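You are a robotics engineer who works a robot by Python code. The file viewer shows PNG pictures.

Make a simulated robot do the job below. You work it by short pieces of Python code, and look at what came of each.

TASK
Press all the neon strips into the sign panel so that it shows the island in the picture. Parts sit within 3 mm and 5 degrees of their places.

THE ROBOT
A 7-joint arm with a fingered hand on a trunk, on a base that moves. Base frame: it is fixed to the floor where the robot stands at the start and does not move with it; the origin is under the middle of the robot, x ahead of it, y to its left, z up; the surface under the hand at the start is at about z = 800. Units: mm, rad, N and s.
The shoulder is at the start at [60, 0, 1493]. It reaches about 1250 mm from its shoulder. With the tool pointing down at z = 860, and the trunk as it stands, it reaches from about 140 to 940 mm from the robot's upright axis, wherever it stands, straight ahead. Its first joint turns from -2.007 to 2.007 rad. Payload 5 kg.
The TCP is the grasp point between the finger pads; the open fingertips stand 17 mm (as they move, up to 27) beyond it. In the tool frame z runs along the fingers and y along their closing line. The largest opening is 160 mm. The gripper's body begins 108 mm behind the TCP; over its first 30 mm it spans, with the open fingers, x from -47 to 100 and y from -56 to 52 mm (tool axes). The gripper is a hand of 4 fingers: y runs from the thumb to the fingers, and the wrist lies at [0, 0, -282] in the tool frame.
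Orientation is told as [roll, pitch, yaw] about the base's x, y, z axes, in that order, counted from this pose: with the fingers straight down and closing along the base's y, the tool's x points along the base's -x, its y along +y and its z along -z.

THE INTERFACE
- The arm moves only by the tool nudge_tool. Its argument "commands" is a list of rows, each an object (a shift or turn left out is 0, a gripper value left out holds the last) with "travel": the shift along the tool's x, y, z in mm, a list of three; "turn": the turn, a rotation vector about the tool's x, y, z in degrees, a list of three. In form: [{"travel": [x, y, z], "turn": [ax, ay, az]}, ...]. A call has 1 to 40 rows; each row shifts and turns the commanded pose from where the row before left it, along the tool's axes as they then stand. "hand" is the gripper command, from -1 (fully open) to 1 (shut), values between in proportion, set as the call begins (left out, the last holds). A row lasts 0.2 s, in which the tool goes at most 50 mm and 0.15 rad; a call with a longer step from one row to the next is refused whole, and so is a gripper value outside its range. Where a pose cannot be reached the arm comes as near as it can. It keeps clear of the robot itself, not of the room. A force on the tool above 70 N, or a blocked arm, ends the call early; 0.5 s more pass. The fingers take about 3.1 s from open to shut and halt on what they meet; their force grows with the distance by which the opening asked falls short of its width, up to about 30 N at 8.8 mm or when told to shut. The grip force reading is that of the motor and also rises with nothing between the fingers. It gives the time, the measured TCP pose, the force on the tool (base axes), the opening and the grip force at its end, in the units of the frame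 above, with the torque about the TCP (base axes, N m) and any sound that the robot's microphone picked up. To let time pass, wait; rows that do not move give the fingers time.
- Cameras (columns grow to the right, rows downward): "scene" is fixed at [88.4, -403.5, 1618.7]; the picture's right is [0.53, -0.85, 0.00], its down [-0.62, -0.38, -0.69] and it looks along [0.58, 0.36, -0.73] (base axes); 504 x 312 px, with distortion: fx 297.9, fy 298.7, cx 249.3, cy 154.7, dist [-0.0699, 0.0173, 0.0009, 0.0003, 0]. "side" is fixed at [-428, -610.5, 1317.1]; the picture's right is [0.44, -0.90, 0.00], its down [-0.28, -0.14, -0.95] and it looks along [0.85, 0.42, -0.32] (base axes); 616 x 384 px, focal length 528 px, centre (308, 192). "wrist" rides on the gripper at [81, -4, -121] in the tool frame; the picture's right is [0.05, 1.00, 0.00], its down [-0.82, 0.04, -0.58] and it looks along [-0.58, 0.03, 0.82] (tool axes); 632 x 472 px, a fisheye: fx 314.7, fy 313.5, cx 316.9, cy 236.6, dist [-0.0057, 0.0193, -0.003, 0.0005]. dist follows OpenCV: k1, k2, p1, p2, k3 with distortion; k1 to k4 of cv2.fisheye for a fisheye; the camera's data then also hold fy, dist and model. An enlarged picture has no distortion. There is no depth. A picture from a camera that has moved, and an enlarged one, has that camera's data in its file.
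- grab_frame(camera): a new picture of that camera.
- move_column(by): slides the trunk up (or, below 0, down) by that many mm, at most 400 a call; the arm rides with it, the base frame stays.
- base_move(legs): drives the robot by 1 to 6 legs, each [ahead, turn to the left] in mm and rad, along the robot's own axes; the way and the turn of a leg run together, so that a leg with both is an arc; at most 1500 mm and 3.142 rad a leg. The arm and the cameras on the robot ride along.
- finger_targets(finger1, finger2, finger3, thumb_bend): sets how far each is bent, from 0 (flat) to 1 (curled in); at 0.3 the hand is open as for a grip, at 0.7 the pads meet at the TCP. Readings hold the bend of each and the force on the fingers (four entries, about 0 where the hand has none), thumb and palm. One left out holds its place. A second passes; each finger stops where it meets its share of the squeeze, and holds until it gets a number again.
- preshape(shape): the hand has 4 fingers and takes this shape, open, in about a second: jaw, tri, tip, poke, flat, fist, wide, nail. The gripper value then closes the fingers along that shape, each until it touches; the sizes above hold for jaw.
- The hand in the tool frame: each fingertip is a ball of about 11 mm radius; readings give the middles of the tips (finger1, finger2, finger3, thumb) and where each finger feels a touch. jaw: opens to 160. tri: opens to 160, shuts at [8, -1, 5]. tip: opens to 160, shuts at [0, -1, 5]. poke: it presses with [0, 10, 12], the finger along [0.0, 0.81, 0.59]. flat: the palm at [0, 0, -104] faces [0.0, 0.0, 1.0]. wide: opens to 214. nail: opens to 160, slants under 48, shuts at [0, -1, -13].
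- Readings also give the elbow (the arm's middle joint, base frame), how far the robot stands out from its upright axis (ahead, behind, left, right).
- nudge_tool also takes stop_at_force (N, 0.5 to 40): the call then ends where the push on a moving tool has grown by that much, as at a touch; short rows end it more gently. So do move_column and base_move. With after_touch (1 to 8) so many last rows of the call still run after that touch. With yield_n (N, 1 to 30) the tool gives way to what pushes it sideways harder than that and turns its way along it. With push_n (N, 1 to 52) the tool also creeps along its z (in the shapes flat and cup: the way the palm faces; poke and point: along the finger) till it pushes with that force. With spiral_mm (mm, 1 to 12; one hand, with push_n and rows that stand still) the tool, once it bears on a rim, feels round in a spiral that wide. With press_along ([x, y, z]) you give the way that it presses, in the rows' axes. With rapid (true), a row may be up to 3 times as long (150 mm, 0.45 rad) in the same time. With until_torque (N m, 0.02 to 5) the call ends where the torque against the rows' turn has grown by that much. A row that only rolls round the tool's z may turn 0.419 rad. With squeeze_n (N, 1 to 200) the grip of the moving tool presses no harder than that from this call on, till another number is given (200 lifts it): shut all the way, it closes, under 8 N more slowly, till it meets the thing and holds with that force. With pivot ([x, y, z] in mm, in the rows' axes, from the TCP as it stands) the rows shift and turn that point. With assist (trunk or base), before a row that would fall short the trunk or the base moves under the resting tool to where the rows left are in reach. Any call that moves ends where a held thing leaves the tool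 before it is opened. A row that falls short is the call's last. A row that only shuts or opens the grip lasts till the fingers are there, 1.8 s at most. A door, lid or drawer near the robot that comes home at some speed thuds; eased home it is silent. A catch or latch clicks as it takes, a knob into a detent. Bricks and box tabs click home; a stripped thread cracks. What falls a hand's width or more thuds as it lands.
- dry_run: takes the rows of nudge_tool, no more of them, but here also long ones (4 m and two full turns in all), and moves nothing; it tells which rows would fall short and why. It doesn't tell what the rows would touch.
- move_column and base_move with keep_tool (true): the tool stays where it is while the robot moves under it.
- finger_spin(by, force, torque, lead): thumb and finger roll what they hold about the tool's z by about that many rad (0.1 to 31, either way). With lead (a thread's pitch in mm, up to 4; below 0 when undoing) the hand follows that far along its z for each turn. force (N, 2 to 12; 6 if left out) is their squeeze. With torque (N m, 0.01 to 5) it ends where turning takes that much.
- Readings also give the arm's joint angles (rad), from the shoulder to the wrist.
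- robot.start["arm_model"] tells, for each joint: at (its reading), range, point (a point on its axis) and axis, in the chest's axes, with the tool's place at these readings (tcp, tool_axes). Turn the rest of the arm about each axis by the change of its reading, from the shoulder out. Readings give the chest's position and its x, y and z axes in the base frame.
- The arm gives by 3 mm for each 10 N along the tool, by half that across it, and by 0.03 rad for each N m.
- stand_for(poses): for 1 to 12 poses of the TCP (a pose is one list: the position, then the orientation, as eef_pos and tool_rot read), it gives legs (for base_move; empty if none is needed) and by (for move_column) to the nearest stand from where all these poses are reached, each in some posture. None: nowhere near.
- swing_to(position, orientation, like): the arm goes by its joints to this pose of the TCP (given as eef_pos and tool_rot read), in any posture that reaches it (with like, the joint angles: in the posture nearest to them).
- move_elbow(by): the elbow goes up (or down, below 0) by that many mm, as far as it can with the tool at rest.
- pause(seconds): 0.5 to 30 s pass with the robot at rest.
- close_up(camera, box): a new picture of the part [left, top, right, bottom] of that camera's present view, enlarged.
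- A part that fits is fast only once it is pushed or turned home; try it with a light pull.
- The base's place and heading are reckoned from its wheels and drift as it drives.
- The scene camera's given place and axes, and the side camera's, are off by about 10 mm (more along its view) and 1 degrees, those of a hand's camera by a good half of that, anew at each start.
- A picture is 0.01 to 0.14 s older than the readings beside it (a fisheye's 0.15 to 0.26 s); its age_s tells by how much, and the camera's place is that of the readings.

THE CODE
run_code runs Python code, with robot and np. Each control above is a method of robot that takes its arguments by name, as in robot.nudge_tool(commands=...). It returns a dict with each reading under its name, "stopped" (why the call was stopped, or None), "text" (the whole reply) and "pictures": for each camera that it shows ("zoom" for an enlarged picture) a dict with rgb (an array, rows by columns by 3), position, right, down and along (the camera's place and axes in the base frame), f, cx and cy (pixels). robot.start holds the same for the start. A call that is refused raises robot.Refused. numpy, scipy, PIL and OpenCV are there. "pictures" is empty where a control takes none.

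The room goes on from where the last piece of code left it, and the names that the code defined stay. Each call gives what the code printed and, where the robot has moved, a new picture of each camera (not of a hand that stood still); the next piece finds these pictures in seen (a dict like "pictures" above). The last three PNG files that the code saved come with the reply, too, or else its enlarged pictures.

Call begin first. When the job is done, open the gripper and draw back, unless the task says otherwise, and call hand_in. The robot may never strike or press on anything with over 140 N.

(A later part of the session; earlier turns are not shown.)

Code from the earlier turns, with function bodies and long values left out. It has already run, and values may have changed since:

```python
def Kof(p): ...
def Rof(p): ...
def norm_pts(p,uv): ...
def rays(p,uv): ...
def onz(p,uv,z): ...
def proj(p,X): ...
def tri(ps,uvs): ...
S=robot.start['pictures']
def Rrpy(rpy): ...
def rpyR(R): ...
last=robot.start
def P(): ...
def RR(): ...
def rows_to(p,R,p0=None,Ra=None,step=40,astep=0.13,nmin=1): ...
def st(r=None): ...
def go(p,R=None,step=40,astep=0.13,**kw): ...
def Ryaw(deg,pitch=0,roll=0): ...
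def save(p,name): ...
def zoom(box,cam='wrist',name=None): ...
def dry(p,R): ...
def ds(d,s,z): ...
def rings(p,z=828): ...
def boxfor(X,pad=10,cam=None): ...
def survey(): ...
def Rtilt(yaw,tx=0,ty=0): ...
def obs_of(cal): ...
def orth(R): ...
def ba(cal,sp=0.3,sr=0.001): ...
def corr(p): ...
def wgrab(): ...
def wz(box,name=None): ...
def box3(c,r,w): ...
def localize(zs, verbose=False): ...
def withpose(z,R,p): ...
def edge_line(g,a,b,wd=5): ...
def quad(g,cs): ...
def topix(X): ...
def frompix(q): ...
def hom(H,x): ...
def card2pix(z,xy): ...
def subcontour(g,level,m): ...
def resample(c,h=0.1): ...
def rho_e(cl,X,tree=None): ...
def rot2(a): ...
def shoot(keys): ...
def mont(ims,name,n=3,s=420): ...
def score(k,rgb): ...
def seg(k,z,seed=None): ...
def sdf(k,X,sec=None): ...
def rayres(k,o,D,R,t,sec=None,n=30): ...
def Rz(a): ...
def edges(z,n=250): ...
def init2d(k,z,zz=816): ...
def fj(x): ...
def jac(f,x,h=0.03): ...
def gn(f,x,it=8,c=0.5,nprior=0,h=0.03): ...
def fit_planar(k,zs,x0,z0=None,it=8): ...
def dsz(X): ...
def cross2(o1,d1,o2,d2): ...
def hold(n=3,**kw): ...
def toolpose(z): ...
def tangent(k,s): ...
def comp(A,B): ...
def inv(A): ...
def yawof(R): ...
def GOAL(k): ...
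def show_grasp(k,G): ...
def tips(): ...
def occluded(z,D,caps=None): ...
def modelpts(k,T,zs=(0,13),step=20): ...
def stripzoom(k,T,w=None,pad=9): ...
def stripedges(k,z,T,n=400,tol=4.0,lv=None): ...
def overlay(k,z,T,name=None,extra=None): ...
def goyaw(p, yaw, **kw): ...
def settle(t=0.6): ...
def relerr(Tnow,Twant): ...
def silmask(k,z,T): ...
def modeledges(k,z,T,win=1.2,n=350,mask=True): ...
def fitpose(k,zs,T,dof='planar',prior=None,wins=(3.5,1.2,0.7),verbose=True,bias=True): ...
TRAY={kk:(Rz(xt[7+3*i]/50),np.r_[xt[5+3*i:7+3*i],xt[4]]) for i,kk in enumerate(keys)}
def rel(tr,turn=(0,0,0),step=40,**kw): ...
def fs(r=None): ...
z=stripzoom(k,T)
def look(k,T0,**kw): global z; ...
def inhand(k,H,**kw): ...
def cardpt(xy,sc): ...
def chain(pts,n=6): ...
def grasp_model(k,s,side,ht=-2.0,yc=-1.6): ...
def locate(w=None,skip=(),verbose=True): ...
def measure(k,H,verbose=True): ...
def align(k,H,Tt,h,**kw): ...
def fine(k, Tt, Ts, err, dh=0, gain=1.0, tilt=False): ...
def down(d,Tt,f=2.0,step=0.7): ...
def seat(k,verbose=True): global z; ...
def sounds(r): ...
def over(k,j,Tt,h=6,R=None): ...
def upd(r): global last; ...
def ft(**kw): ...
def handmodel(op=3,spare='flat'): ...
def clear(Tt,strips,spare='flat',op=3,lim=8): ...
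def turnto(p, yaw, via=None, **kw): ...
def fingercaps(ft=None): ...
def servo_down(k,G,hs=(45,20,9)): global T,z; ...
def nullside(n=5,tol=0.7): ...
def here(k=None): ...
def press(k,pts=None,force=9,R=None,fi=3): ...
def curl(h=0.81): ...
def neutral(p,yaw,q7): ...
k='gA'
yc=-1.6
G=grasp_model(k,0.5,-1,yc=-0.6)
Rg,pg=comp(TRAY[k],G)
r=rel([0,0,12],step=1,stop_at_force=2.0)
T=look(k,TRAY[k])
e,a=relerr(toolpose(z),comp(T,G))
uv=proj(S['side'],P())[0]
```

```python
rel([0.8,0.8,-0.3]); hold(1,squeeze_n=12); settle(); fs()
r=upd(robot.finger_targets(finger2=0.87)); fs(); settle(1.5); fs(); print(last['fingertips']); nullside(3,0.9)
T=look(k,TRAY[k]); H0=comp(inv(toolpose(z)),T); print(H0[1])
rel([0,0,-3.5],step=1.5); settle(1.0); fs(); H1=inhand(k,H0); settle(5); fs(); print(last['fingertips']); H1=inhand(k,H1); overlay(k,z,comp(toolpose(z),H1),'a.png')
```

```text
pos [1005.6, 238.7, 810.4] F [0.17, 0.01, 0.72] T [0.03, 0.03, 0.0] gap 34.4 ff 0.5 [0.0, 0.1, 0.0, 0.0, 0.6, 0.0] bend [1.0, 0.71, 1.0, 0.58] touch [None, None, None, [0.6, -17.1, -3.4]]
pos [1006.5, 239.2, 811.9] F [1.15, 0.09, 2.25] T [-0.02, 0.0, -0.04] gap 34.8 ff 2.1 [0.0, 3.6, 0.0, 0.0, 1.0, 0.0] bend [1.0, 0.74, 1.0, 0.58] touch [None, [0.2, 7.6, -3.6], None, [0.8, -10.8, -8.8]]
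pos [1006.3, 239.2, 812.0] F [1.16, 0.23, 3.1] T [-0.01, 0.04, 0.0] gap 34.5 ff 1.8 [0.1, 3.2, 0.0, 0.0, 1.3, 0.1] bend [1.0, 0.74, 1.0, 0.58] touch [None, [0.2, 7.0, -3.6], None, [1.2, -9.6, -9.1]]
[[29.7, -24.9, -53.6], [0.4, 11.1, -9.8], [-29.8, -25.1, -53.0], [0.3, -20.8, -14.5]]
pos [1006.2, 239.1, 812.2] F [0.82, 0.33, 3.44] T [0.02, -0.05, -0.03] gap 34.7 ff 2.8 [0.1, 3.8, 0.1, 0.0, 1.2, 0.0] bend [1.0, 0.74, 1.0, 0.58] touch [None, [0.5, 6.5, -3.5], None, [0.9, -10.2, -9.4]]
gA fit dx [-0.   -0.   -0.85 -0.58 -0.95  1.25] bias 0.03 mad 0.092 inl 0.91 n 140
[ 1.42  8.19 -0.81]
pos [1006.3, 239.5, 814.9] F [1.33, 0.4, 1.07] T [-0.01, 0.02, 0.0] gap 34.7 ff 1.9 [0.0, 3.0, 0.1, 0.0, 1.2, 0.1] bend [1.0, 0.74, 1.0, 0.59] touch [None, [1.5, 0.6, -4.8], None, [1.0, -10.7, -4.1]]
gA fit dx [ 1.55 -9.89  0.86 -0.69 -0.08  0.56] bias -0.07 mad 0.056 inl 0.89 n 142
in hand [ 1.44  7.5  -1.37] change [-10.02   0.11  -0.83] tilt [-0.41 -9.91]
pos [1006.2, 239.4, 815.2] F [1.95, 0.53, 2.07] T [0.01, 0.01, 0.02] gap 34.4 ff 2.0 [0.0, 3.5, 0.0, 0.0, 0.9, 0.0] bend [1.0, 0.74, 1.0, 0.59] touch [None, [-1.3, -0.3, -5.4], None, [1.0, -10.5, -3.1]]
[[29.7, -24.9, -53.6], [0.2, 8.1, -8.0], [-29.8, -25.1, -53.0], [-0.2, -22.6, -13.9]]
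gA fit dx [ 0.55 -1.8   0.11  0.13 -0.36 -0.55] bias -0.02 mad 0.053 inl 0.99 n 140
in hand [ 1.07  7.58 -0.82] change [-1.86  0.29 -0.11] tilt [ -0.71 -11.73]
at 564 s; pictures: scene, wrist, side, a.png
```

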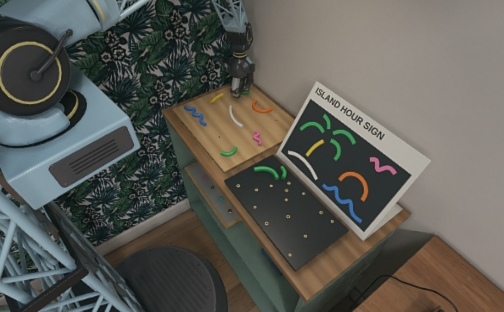

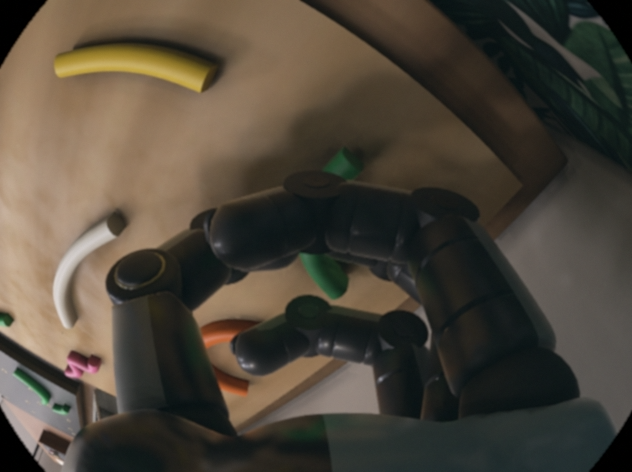

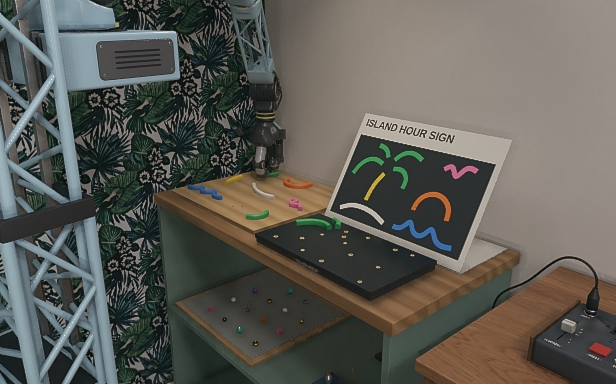

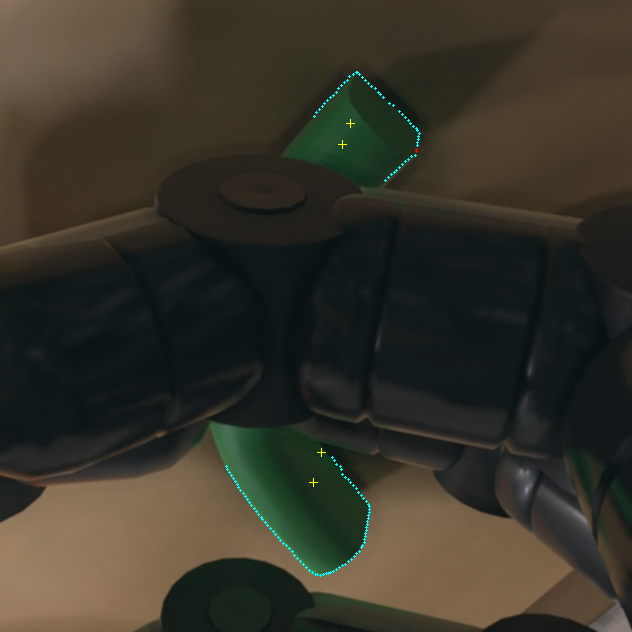

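```python
rel([0,0,3.0],step=1,stop_at_force=4); hold(1,squeeze_n=4)
r=upd(robot.finger_targets(finger2=0.55)); fs(); print(last['fingertips'])
for i in range(4):
    if last['finger forces'][4]<0.3 and tips()[1][1]>15: break
    rel([0,0,-0.8]); fs(); print(last['fingertips'][1])
rel([0,-1.0,-2],step=1); rel([0,0,-40],step=5); settle(); fs()
T=look(k,TRAY[k],prior=[3,3,3,3,3,1]); overlay(k,z,T,'a.png')
```

```text
STOP stopped in row 3: the force on the tool changed by as much as was asked; the commanded pose now lies on the row's line, as far along as the tool got
pos [1005.0, 238.0, 816.0] F [0.36, 0.19, 3.36] T [0.0, -0.01, -0.02] gap 34.7 ff 1.7 [0.0, 3.0, 0.0, 0.0, 0.2, 0.1] bend [1.0, 0.73, 1.0, 0.58] touch [None, [0.8, 3.2, 0.8], None, None]
[[29.7, -24.9, -53.6], [0.2, 10.7, -7.5], [-29.8, -25.1, -53.0], [0.5, -21.7, -12.0]]
pos [1004.8, 238.0, 816.4] F [-0.9, -0.4, 1.9] T [-0.02, 0.0, -0.02] gap 33.9 ff 0.8 [0.0, 2.5, 0.0, 0.1, 0.0, 0.1] bend [1.0, 0.73, 1.0, 0.58] touch [None, [1.8, 3.6, 1.8], None, None]
[0.4, 11.1, -6.9]
pos [1003.9, 238.6, 816.5] F [-0.7, 0.6, 2.5] T [0.0, 0.01, 0.0] gap 34.7 ff 0.6 [0.0, 1.6, 0.0, 0.1, 0.0, 0.0] bend [1.0, 0.73, 1.0, 0.58] touch [None, [2.4, 5.4, 4.4], None, None]
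[0.4, 11.1, -6.9]
pos [1005.0, 238.7, 817.1] F [-0.1, 0.4, 0.9] T [0.03, 0.01, 0.0] gap 34.5 ff 1.0 [0.1, 1.3, 0.0, 0.0, 0.0, 0.1] bend [1.0, 0.72, 1.0, 0.59] touch [None, [1.6, 7.8, 5.3], None, None]
[0.3, 13.8, -5.6]
pos [1006.5, 238.8, 818.2] F [-0.2, 0.0, 0.9] T [-0.01, -0.03, -0.01] gap 34.8 ff 0.6 [0.0, 1.2, 0.0, 0.0, 0.1, 0.1] bend [1.0, 0.71, 1.0, 0.58] touch [None, [1.0, 10.1, 6.5], None, None]
[-0.4, 15.8, -5.3]
pos [1004.5, 239.1, 860.7] F [0.02, 0.14, -0.4] T [0.03, 0.0, 0.0] gap 34.6 ff 0.0 [0.0, 0.1, 0.0, 0.1, 0.1, 0.0] bend [1.0, 0.58, 1.0, 0.58] touch None
gA fit dx [ 0.42  0.84  0.6  -0.62 -2.77  0.13] bias 0.02 mad 0.027 inl 0.92 n 103
at 574 s; pictures: scene, wrist, side, a.png
```

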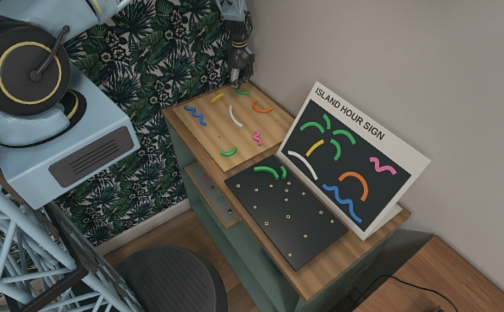

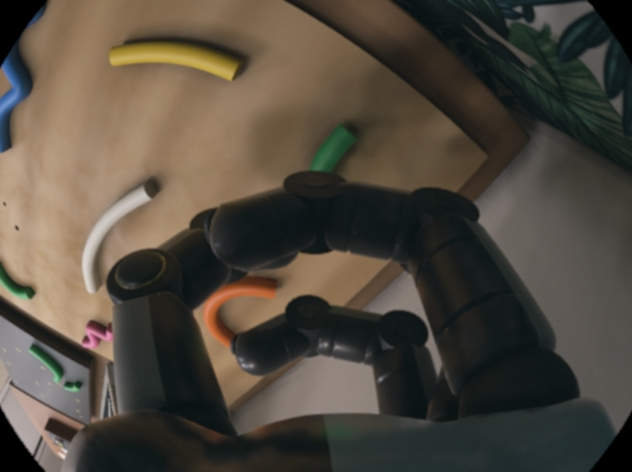

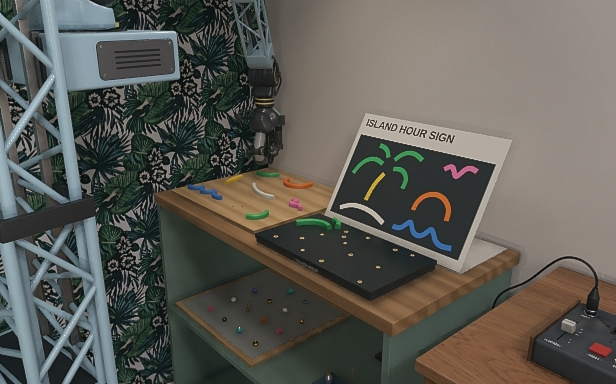

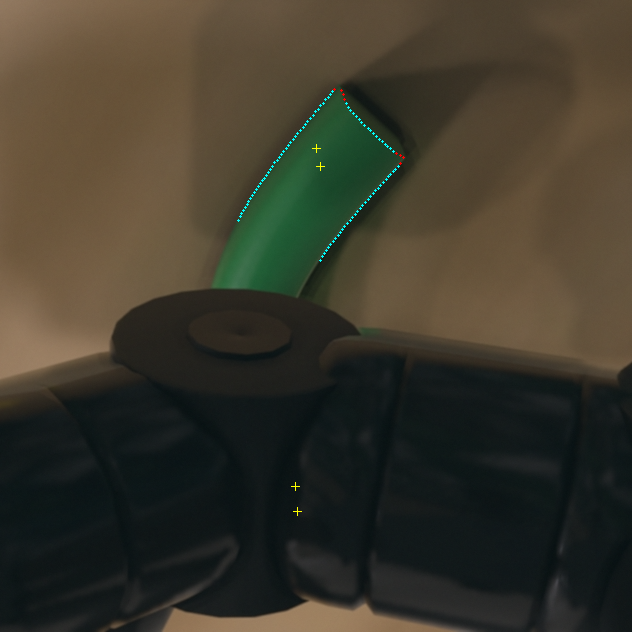

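```python
go(P()+[0,0,40],step=20); go(ds(640,500,960),step=30)
hold(1,hand=0.6,squeeze_n=200); settle(1.0); curl(0.81)
for sq in (4,6):
    hold(1,squeeze_n=sq); t0=last['clock']
    r=upd(robot.nudge_tool(commands=[{'travel':[0,0,0.05]}],hand=1.0)); print(sq,r['clock']-t0,r['bend'],r['fingertips'])
    r=ft(finger1=1.0,finger3=1.0); print(r['clock']-t0); settle(3.0); print(last['bend'],last['fingertips'])
    hold(1,hand=0.6,squeeze_n=200); settle(1.0); curl(0.81)
```

```text
curled 2 [1.0, 0.71, 1.0, 0.59] [[30.8, -24.3, -51.0], [0.1, 18.1, -12.2], [-29.6, -24.6, -52.6], [0.2, -19.4, -14.5]]
4 5.100000000000023 [0.19, 0.77, 0.19, 0.45] [[30.0, 105.2, -1.6], [0.7, 3.2, -13.7], [-30.4, 104.5, -1.2], [-0.1, -34.2, -13.9]]
{'finger1': 1.0, 'finger3': 1.0} [0.29, 0.77, 0.28, 0.45] [[30.4, 92.5, 4.3], [0.7, 3.2, -13.7], [-30.4, 91.9, 4.7], [-0.1, -34.2, -13.9]] [0.1, 0.0, 0.1, 0.0, 0.0, 0.0]
6.800000000000068
[0.46, 0.77, 0.45, 0.45] [[30.4, 56.9, 13.9], [0.7, 3.2, -13.7], [-29.8, 56.8, 13.1], [-0.1, -34.2, -13.9]]
curled 2 [1.0, 0.72, 1.0, 0.59] [[30.0, -25.2, -52.0], [0.0, 16.7, -11.9], [-29.5, -24.7, -51.9], [0.0, -20.5, -14.7]]
6 5.5 [0.19, 0.78, 0.26, 0.46] [[30.7, 102.5, 1.7], [-0.3, 0.8, -15.8], [-30.3, 95.5, 4.0], [0.3, -32.4, -13.5]]
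{'finger1': 1.0, 'finger3': 1.0} [0.28, 0.78, 0.34, 0.46] [[29.9, 92.1, 6.5], [-0.3, 0.8, -15.8], [-29.8, 81.0, 9.9], [0.3, -32.4, -13.5]] [0.0, 0.0, 0.1, 0.0, 0.0, 0.1]
7.199999999999932
[0.49, 0.78, 0.55, 0.45] [[29.8, 47.5, 17.7], [-0.3, 0.8, -15.8], [-30.9, 36.7, 13.8], [0.3, -32.4, -13.5]]
curled 3 [1.0, 0.71, 1.0, 0.58] [[30.0, -25.4, -53.3], [0.3, 18.2, -11.8], [-30.6, -25.0, -53.4], [-0.7, -19.9, -13.6]]
at 642 s; pictures: scene, wrist, side
```

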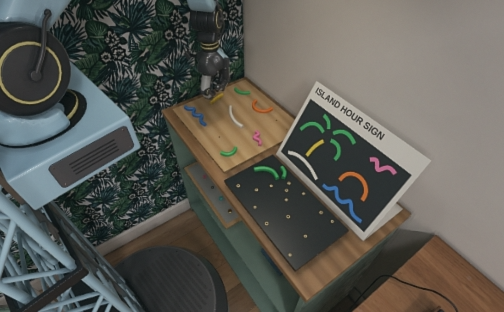

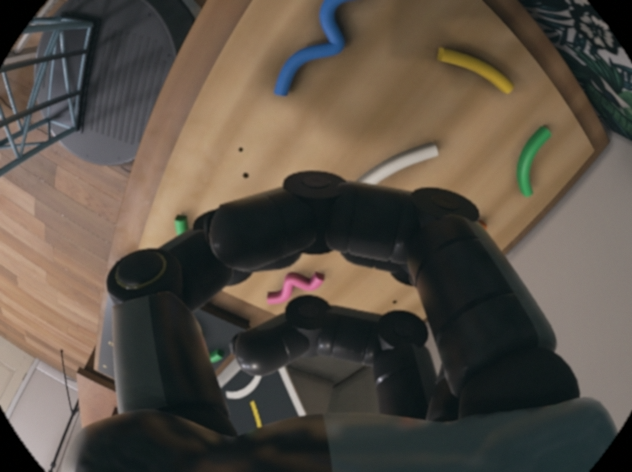

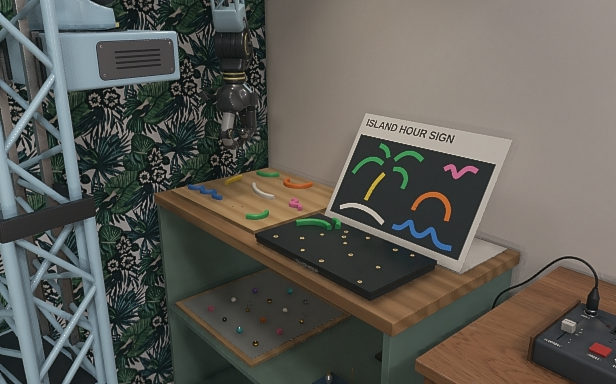

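```python
for tg in (0.75,0.9):
    hold(1,squeeze_n=6)
    r=ft(thumb_bend=tg)
    for i in range(3): r=settle(0.6); print(r['fingertips'][1],r['fingertips'][3],r['bend'])
    zoom([200,70,280,140],'side','a.png' if tg<0.8 else 'b.png')
    hold(1,hand=0.6,squeeze_n=200); settle(1.0); curl(0.81)
```

```text
{'thumb_bend': 0.75} [1.0, 0.71, 1.0, 0.66] [[30.0, -25.4, -53.3], [0.3, 18.2, -11.8], [-30.6, -25.0, -53.4], [1.3, -11.4, -10.7]] [0.0, 0.0, 0.0, 0.1, 0.0, 0.0]
[0.3, 18.2, -11.8] [0.4, -3.1, -14.1] [1.0, 0.71, 1.0, 0.74]
[0.4, 20.3, -10.7] [0.1, -0.2, -13.1] [1.0, 0.7, 1.0, 0.76]
[0.4, 21.3, -9.6] [0.1, 2.9, -13.7] [1.0, 0.69, 1.0, 0.74]
curled 2 [1.0, 0.71, 1.0, 0.59] [[30.7, -24.9, -52.2], [0.2, 17.9, -12.5], [-30.2, -25.6, -52.4], [0.1, -19.6, -14.1]]
{'thumb_bend': 0.9} [1.0, 0.71, 1.0, 0.85] [[30.7, -24.9, -52.2], [0.2, 17.9, -12.5], [-30.2, -25.6, -52.4], [-0.2, -7.0, -17.7]] [0.0, 0.0, 0.1, 0.1, 0.0, 0.0]
[0.4, 19.8, -10.7] [0.5, -1.5, -21.5] [1.0, 0.7, 1.0, 0.81]
[0.5, 21.2, -10.2] [0.3, 2.1, -21.3] [1.0, 0.69, 1.0, 0.86]
[-0.4, 23.6, -9.6] [0.2, 4.8, -22.9] [1.0, 0.68, 1.0, 0.8]
curled 2 [1.0, 0.72, 1.0, 0.59] [[30.2, -25.0, -52.4], [0.0, 18.7, -12.1], [-30.2, -25.3, -53.2], [-0.2, -20.8, -13.6]]
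at 677 s; pictures: scene, wrist, side, a.png, b.png
```

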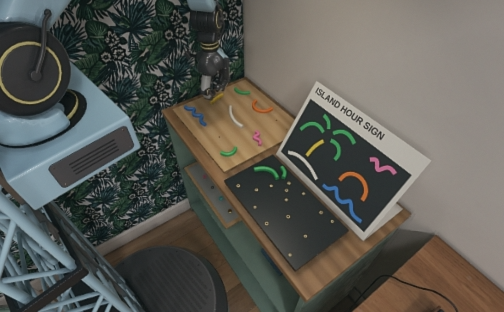

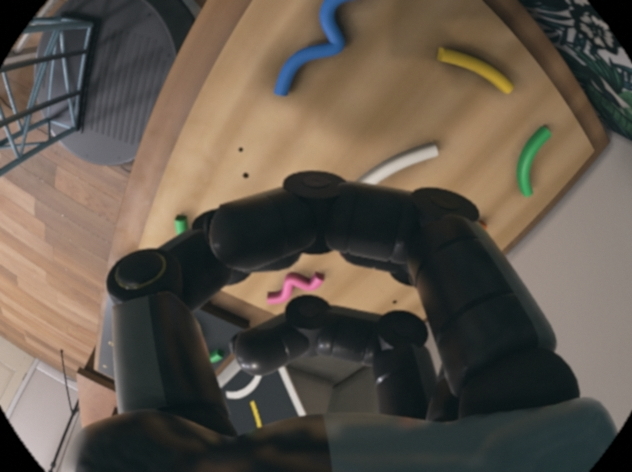

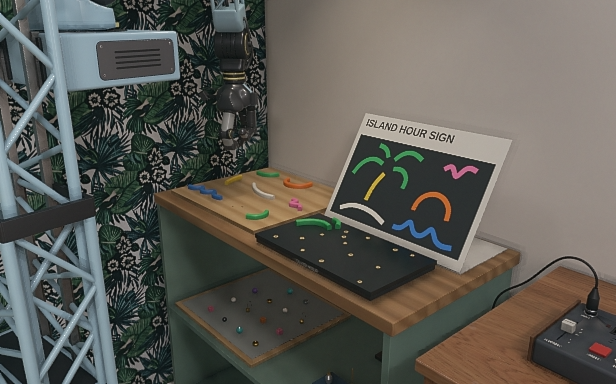

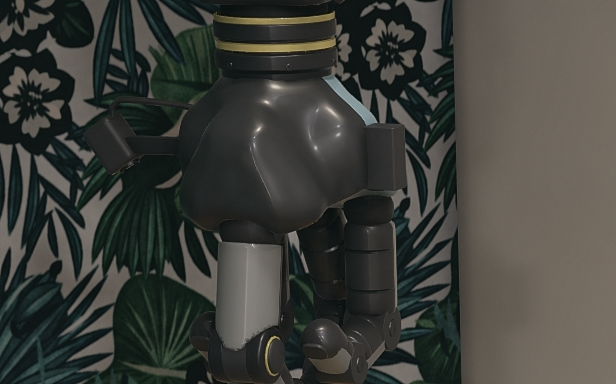

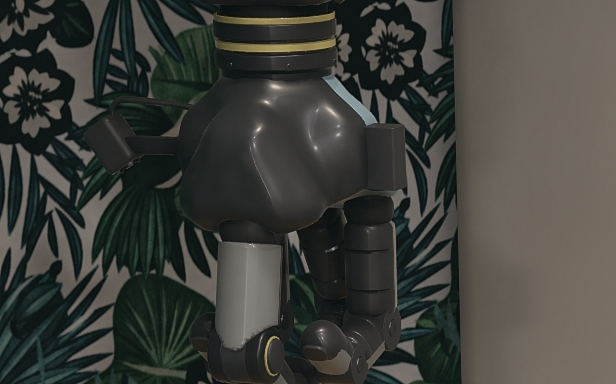

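```python
def approach(k,G,first=70):
    global T,z
    Rg,pg=comp(TRAY[k],G); go(pg+[0,0,first],Rg,step=20,stop_at_force=8); settle()
    servo_down(k,G,(35,17))
    rel([0,0,10],step=2.5,stop_at_force=3); settle(); T=look(k,TRAY[k]); e,a=relerr(toolpose(z),comp(T,G)); print('err',e,a)
    rel([e[0],e[1],0],a); r=rel([0,0,12],step=1,stop_at_force=2.0); settle(); fs()
    T=look(k,TRAY[k]); e,a=relerr(toolpose(z),comp(T,G)); print('err',e,a); return e,a
G=grasp_model(k,0.5,-1,yc=-0.3); Rg,pg=comp(TRAY[k],G); go(pg+[-15,0,110],Rg,step=25)
e,a=approach(k,G)
rel([e[0]*0.7,e[1]*0.8,-0.2]); hold(1,squeeze_n=6); settle(); fs(); print(last['fingertips'])
r=upd(robot.finger_targets(finger2=0.90,thumb_bend=0.86)); fs(); print(last['fingertips'])
for i in range(2): settle(1.5); fs(); print(last['fingertips'])
```

```text
gA fit dx [-0.    0.    0.83 -1.11 -2.78  0.26] bias 0.09 mad 0.044 inl 0.94 n 119
err [-3.66 -1.34 68.04] [ 0.32 -0.08 -1.14]
gA fit dx [ 0.    0.   -0.71 -0.57 -1.56  0.18] bias 0.10 mad 0.033 inl 1.00 n 96
err [ 2.35  1.66 36.69] [-0.18  0.13  1.51]
gA fit dx [ 0.    0.   -0.12 -0.52 -0.59 -0.37] bias 0.00 mad 0.035 inl 0.90 n 113
err [-0.55 -0.52 16.06] [-0.04  0.06 -0.35]
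gA fit dx [-0.   -0.   -0.66 -0.35 -0.65  0.35] bias 0.03 mad 0.052 inl 0.96 n 135
err [-0.3   0.29  5.69] [-0.04 -0.04  0.42]
STOP stopped in row 10: the force on the tool changed by as much as was asked; the commanded pose now lies on the row's line, as far along as the tool got
pos [1002.2, 236.7, 810.3] F [-0.01, -0.5, 0.51] T [0.05, 0.01, 0.03] gap 34.0 ff 0.3 [0.0, 0.7, 0.1, 0.1, 0.6, 0.0] bend [1.0, 0.72, 1.0, 0.59] touch [None, [0.4, 17.9, -1.7], None, [-0.5, -19.6, -1.2]]
gA fit dx [-0.   -0.   -0.62 -1.41 -1.12  1.57] bias 0.05 mad 0.111 inl 0.91 n 150
err [ 0.38 -0.27 -0.44] [-0.08  0.02 -0.1 ]
pos [1002.2, 236.7, 810.4] F [-0.3, -0.07, 0.94] T [0.0, 0.03, 0.03] gap 34.6 ff 0.4 [0.1, 0.1, 0.0, 0.0, 1.1, 0.0] bend [1.0, 0.72, 1.0, 0.59] touch [None, None, None, [0.0, -19.6, -2.4]]
[[30.2, -25.0, -52.4], [0.0, 18.7, -12.1], [-30.2, -25.3, -53.2], [0.0, -20.0, -13.6]]
pos [1001.8, 236.7, 810.9] F [-0.51, -0.12, 2.42] T [0.02, -0.02, 0.01] gap 35.6 ff 6.0 [0.1, 4.9, 0.0, 0.0, 6.4, 0.1] bend [1.0, 0.73, 1.0, 0.62] touch [None, [-1.4, 7.7, -6.6], None, [-0.1, -7.9, -8.5]]
[[30.2, -25.0, -52.4], [0.5, 15.0, -13.0], [-30.2, -25.3, -53.2], [0.4, -16.1, -14.2]]
pos [1001.9, 236.7, 810.9] F [-1.18, -0.14, 2.28] T [0.03, 0.02, 0.01] gap 35.6 ff 5.6 [0.1, 4.7, 0.0, 0.0, 6.3, 0.1] bend [1.0, 0.73, 1.0, 0.61] touch [None, [-0.5, 6.8, -7.0], None, [0.2, -5.8, -9.4]]
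[[30.2, -25.0, -52.4], [0.5, 15.0, -13.0], [-30.2, -25.3, -53.2], [0.4, -16.1, -14.2]]
pos [1001.9, 236.7, 810.9] F [-0.74, -0.09, 2.12] T [-0.01, -0.01, 0.0] gap 35.2 ff 5.1 [0.1, 4.7, 0.0, 0.0, 6.3, 0.0] bend [1.0, 0.73, 1.0, 0.61] touch [None, [-1.5, 7.1, -7.3], None, [-0.4, -6.4, -9.6]]
[[30.2, -25.0, -52.4], [0.5, 15.0, -13.0], [-30.2, -25.3, -53.2], [-0.1, -14.7, -14.2]]
at 698 s; pictures: scene, wrist, side, 989_zoom.png, 994_zoom.png, 999_zoom.png
```

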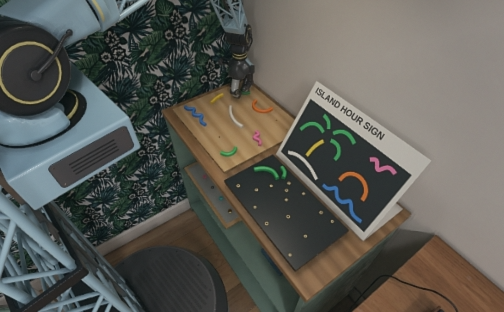

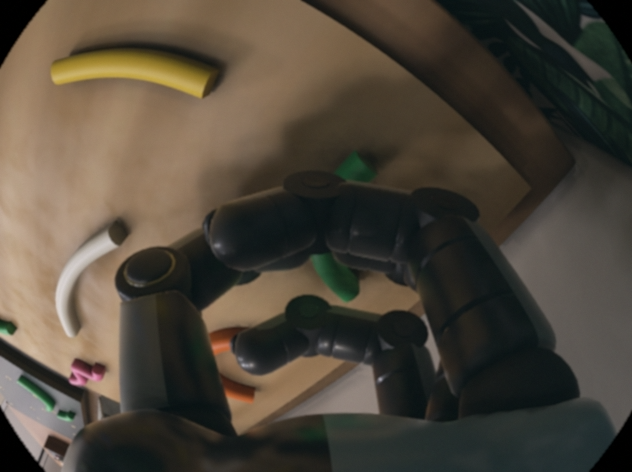

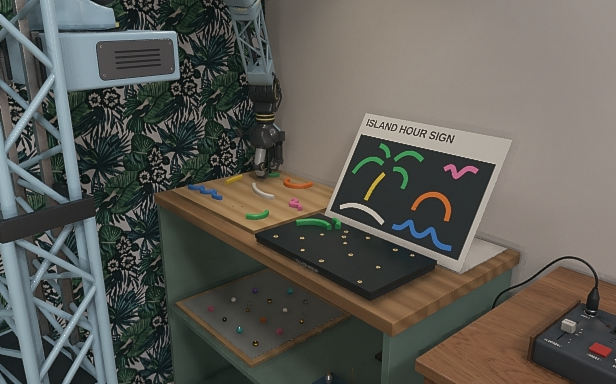

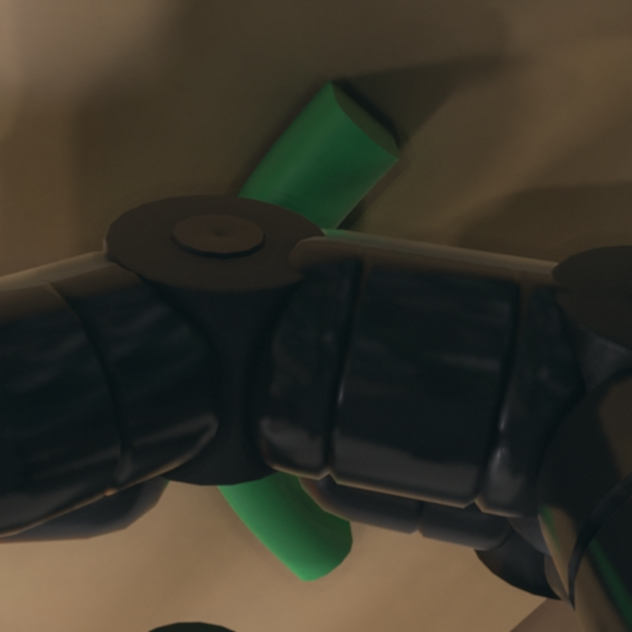

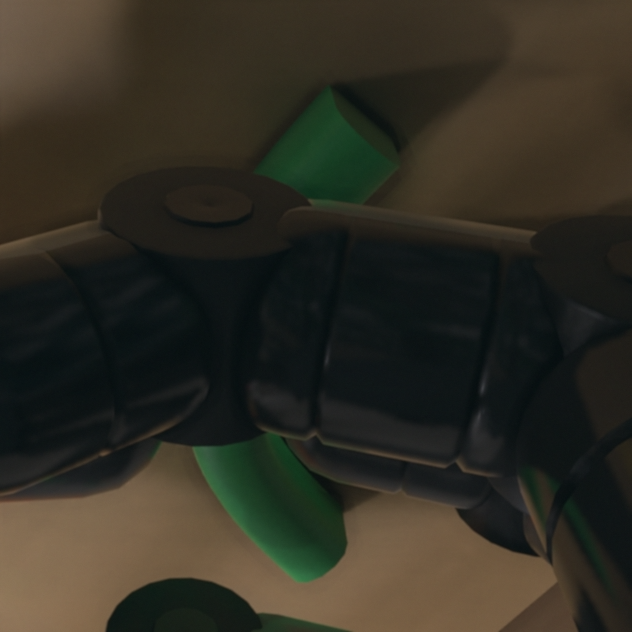

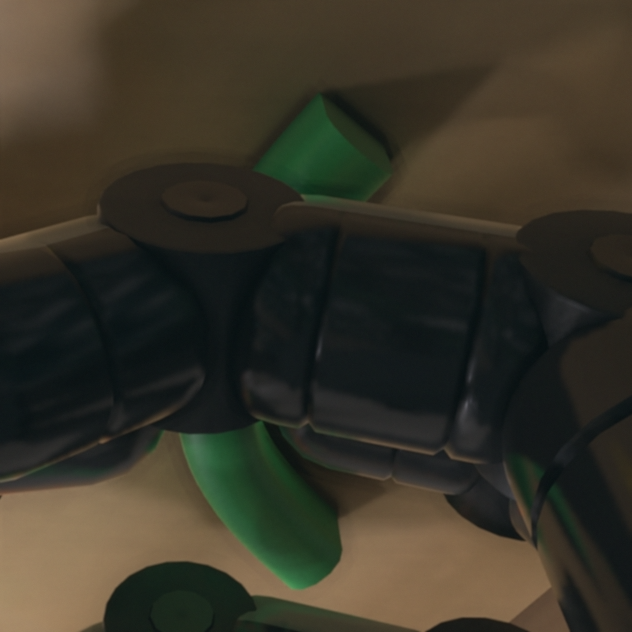

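```python
nullside(2,0.7); T=look(k,TRAY[k]); H0=comp(inv(toolpose(z)),T); print(H0[1])
rel([0,0,-4],step=1.5); settle(1.0); fs(); H1=inhand(k,H0); settle(6); fs(); print(last['fingertips']); H1=inhand(k,H1); overlay(k,z,comp(toolpose(z),H1),'a.png')
```

```text
pos [1002.0, 238.6, 811.1] F [-0.14, -1.22, 3.23] T [0.03, -0.01, -0.03] gap 35.2 ff 5.0 [0.1, 5.2, 0.0, 0.0, 6.1, 0.0] bend [1.0, 0.73, 1.0, 0.61] touch [None, [0.5, 7.6, -6.9], None, [-0.1, -4.9, -9.6]]
pos [1002.0, 238.7, 811.0] F [-0.62, -0.74, 3.51] T [-0.01, -0.01, 0.0] gap 35.4 ff 5.5 [0.0, 5.2, 0.1, 0.0, 6.2, 0.0] bend [1.0, 0.73, 1.0, 0.61] touch [None, [-0.1, 7.1, -7.0], None, [-0.3, -5.2, -9.8]]
gA fit dx [ 0.    0.   -1.07 -0.48 -1.12  0.34] bias 0.03 mad 0.064 inl 0.92 n 138
[-0.42 12.65 -1.23]
pos [1001.6, 238.7, 812.7] F [0.29, 0.45, -0.29] T [0.0, 0.03, -0.02] gap 35.8 ff 4.0 [0.0, 4.0, 0.1, 0.1, 4.0, 0.0] bend [1.0, 0.73, 1.0, 0.62] touch [None, [-1.8, 7.2, -5.6], None, [0.1, -5.4, -7.2]]
gA fit dx [ 0.98  0.8   1.87 -0.06 -1.04 -2.07] bias -0.02 mad 0.061 inl 0.84 n 140
in hand [-1.45 12.45  0.84] change [ 0.67  1.08 -1.87] tilt [-1.06  0.7 ]
pos [1001.5, 238.6, 813.1] F [0.02, 0.21, 0.16] T [-0.03, 0.0, 0.01] gap 35.2 ff 3.5 [0.0, 3.7, 0.1, 0.0, 3.6, 0.0] bend [1.0, 0.73, 1.0, 0.61] touch [None, [-0.1, 8.1, -4.6], None, [-0.6, -5.4, -7.0]]
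[[30.2, -25.0, -52.4], [0.4, 15.7, -12.6], [-30.2, -25.3, -53.2], [0.2, -14.9, -14.2]]
gA fit dx [ 1.07 -2.16 -0.17  0.3  -0.34 -1.5 ] bias -0.02 mad 0.070 inl 0.82 n 136
in hand [-1.83 12.71  2.34] change [-2.28  0.79  0.17] tilt [-1.85 -1.59]
at 709 s; pictures: scene, wrist, side, a.png
```

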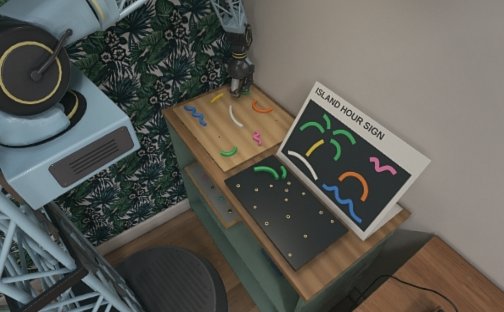

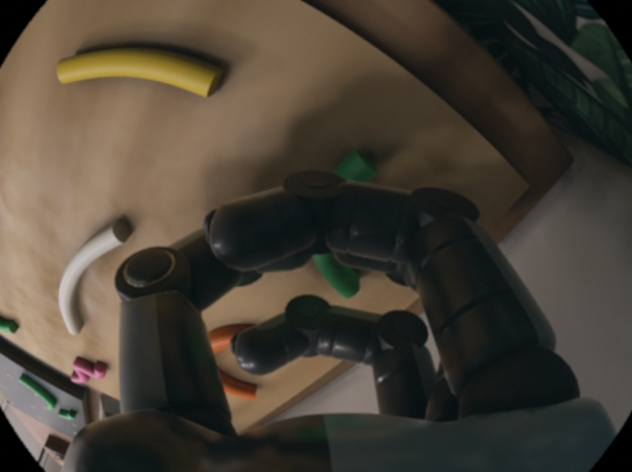

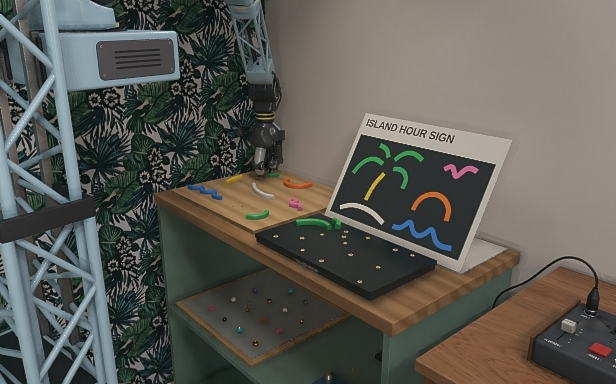

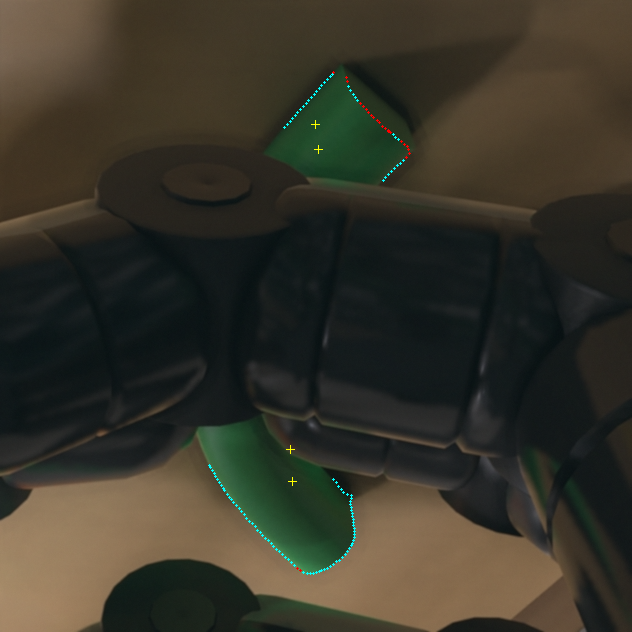

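```python
za=wz([270,130,400,310]); rel([0,0,-10],step=2); settle(1.0); fs(); zb_=wz([270,130,400,310]); settle(6); fs(); print(last['fingertips']); zc=wz([270,130,400,310])
mont([za['rgb'],zb_['rgb'],zc['rgb']],'a.png',3,420)
H1=inhand(k,(H0[0],H0[1])); overlay(k,z,comp(toolpose(z),H1),'b.png')
uv=proj(S['side'],P())[0]; zs_=zoom([uv[0]-40,uv[1]-30,uv[0]+40,uv[1]+20],'side','c.png')
```

```text
pos [1002.0, 239.1, 822.6] F [-0.54, 0.58, -0.42] T [0.01, -0.01, 0.0] gap 35.9 ff 2.6 [0.0, 2.4, 0.1, 0.0, 2.8, 0.0] bend [1.0, 0.73, 1.0, 0.61] touch [None, [-5.6, 6.6, -3.7], None, [1.2, -5.7, -1.7]]
pos [1001.9, 239.1, 822.6] F [-0.35, 0.26, -0.14] T [0.01, 0.03, 0.01] gap 36.1 ff 3.6 [0.0, 3.4, 0.0, 0.0, 3.9, 0.0] bend [1.0, 0.73, 1.0, 0.62] touch [None, [-3.8, 7.6, -4.1], None, [0.8, -5.6, -2.3]]
[[30.2, -25.0, -52.4], [0.0, 14.1, -13.6], [-30.2, -25.3, -53.2], [-0.2, -15.1, -12.8]]
gA fit dx [-1.08 -5.28  2.08 -0.89  0.74 -3.36] bias -0.10 mad 0.094 inl 0.86 n 136
in hand [ 0.42 11.87  2.14] change [-5.1  -1.74 -2.08] tilt [ 1.65 -5.1 ]
at 717 s; pictures: scene, wrist, side, a.png, b.png, c.png
```

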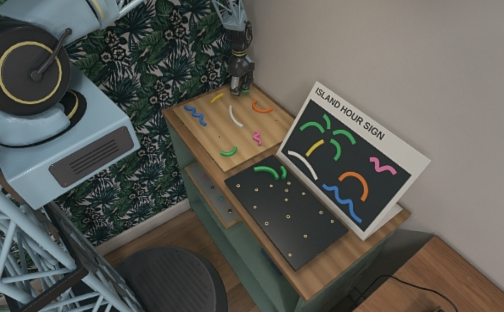

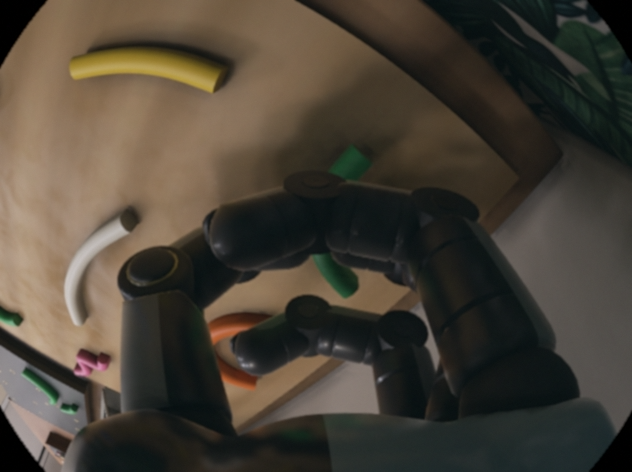

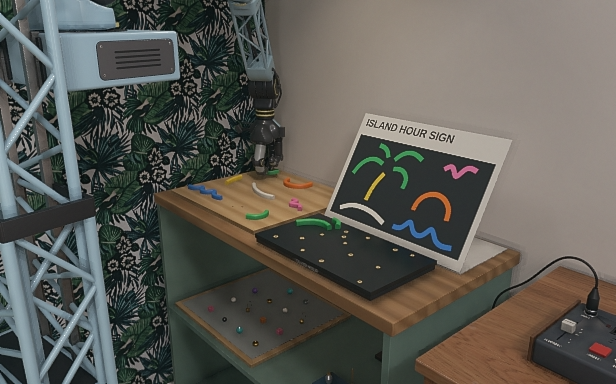

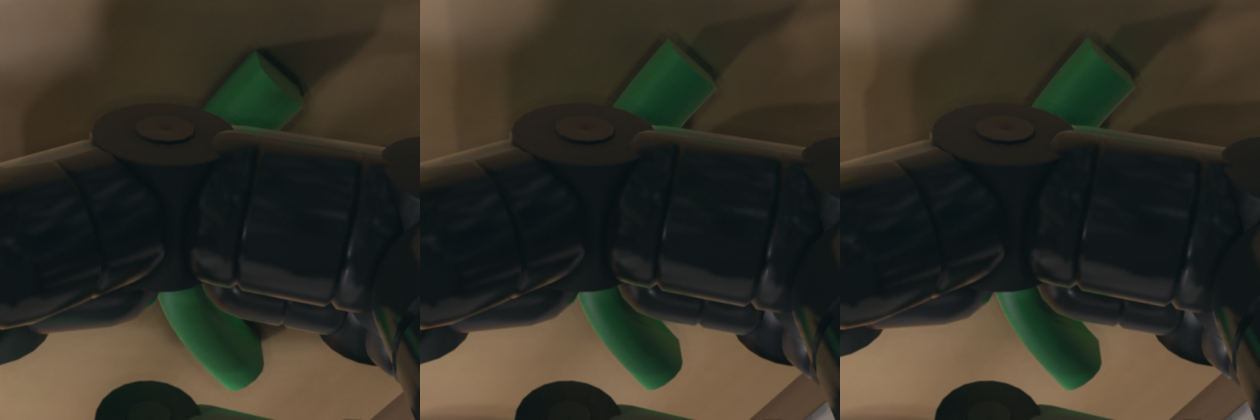

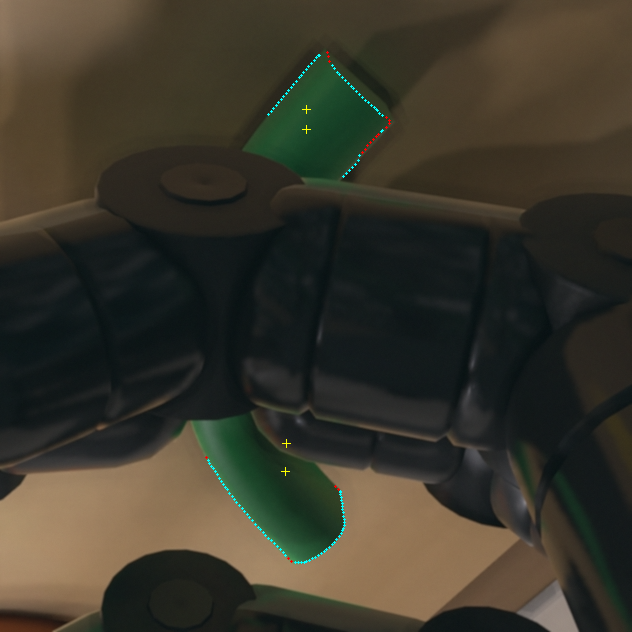

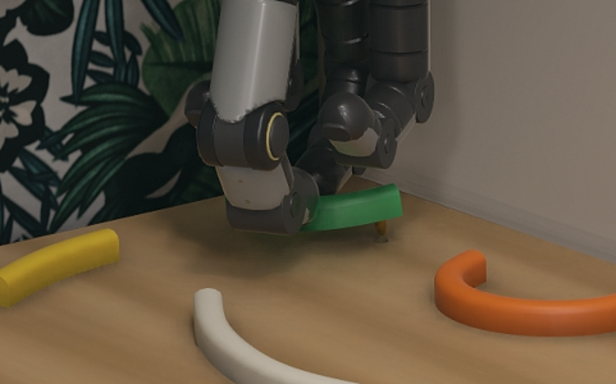

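```python
r=rel([0,0,7],step=0.8,stop_at_force=2.5); settle(); fs()
uv=proj(S['side'],P())[0]; zs_=zoom([uv[0]-40,uv[1]-30,uv[0]+40,uv[1]+20],'side','c.png'); wz([270,130,400,310],'a.png')
```

```text
pos [1001.2, 238.8, 816.6] F [0.27, -0.69, 0.92] T [0.04, -0.01, -0.01] gap 35.5 ff 3.7 [0.0, 3.8, 0.0, 0.0, 3.8, 0.0] bend [1.0, 0.73, 1.0, 0.62] touch [None, [0.2, 5.9, -4.2], None, [0.7, -5.5, -1.2]]
at 720 s; pictures: scene, wrist, side, c.png, a.png
```

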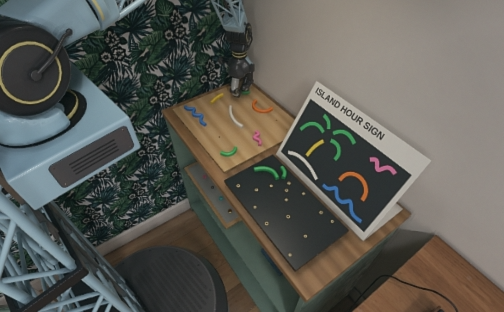

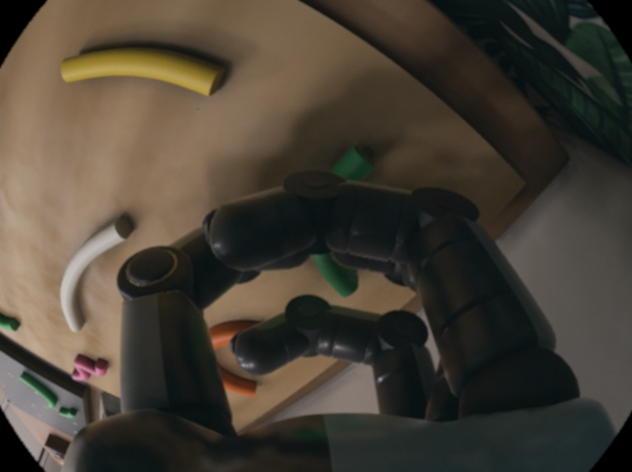

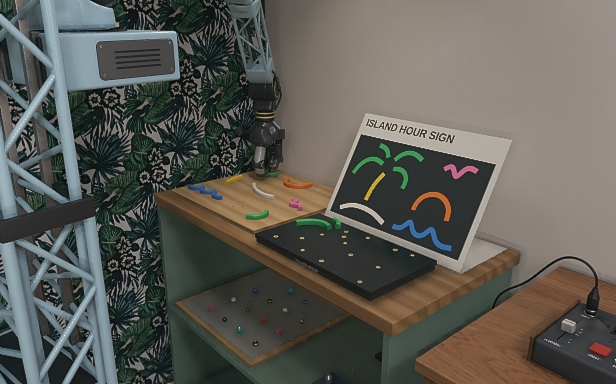

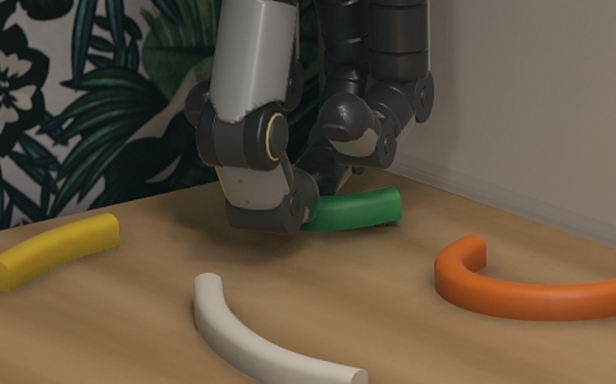

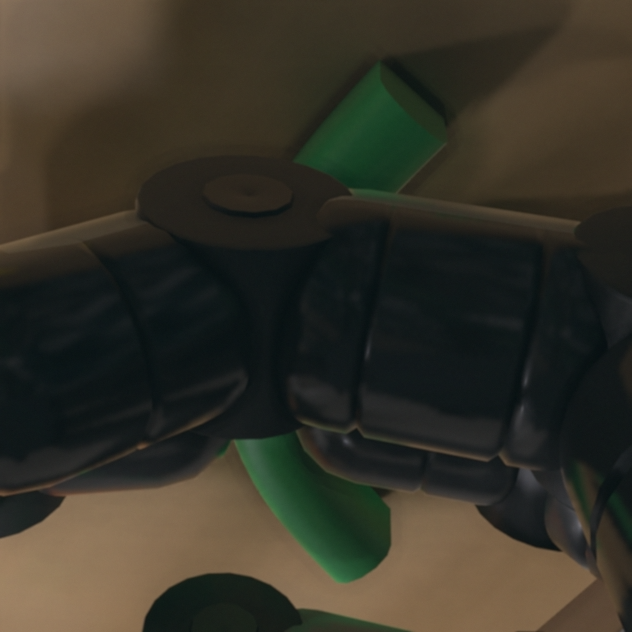

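```python
r=rel([0,0,3],step=0.8,stop_at_force=2.5); settle(); fs()
hold(1,squeeze_n=4); r=upd(robot.finger_targets(finger2=0.55)); fs(); print(last['fingertips'])
r=upd(robot.finger_targets(thumb_bend=0.45)); fs(); print(last['fingertips'])
rel([0,0,-4],step=1); fs(); rel([0,0,-45],step=6); settle(); fs()
go(ds(700,540,930),step=25); hold(1,hand=0.72,squeeze_n=200); settle(2); print(last['bend'])
T=look(k,TRAY[k],prior=[3,3,3,3,3,1]); overlay(k,z,T,'a.png')
```

```text
STOP stopped in row 3: the force on the tool changed by as much as was asked; the commanded pose now lies on the row's line, as far along as the tool got
pos [1002.2, 238.6, 814.9] F [-0.22, -0.53, 0.73] T [0.03, 0.0, 0.05] gap 35.3 ff 3.5 [0.0, 3.8, 0.0, 0.1, 3.4, 0.0] bend [1.0, 0.73, 1.0, 0.61] touch [None, [-1.4, 7.5, -3.4], None, [0.4, -5.8, -3.1]]
pos [1002.3, 238.7, 814.7] F [-0.02, -0.32, 0.45] T [0.0, 0.0, 0.0] gap 35.5 ff 0.1 [0.1, 0.0, 0.0, 0.1, 0.0, 0.0] bend [1.0, 0.69, 1.0, 0.63] touch None
[[30.2, -25.0, -52.4], [0.0, 22.3, -9.8], [-30.2, -25.3, -53.2], [-0.2, -15.5, -14.5]]
pos [1002.4, 239.0, 817.4] F [0.71, -0.07, 1.58] T [-0.04, 0.06, -0.04] gap 39.3 ff 2.0 [0.1, 0.0, 0.0, 0.0, 4.3, 0.0] bend [1.0, 0.67, 1.0, 0.57] touch [None, None, None, [-0.3, -18.1, 5.3]]
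[[30.2, -25.0, -52.4], [0.9, 23.3, -5.5], [-30.2, -25.3, -53.2], [0.6, -25.0, -8.2]]
pos [1002.0, 239.1, 820.3] F [1.3, 0.9, 3.8] T [0.02, 0.11, 0.0] gap 41.9 ff 2.1 [0.1, 0.0, 0.0, 0.0, 3.7, 0.1] bend [1.0, 0.65, 1.0, 0.53] touch [None, None, None, [-1.5, -27.9, 9.2]]
pos [1000.3, 238.6, 865.0] F [0.14, 0.18, -0.08] T [0.03, -0.04, -0.03] gap 48.1 ff 0.0 [0.1, 0.0, 0.0, 0.1, 0.0, 0.1] bend [1.0, 0.58, 1.0, 0.44] touch None
[0.03, 0.7, 0.01, 0.55]
gA fit dx [ 0.15  0.73  0.27  0.84 -0.48 -0.1 ] bias 0.01 mad 0.033 inl 1.00 n 350
at 735 s; pictures: scene, wrist, side, a.png
```

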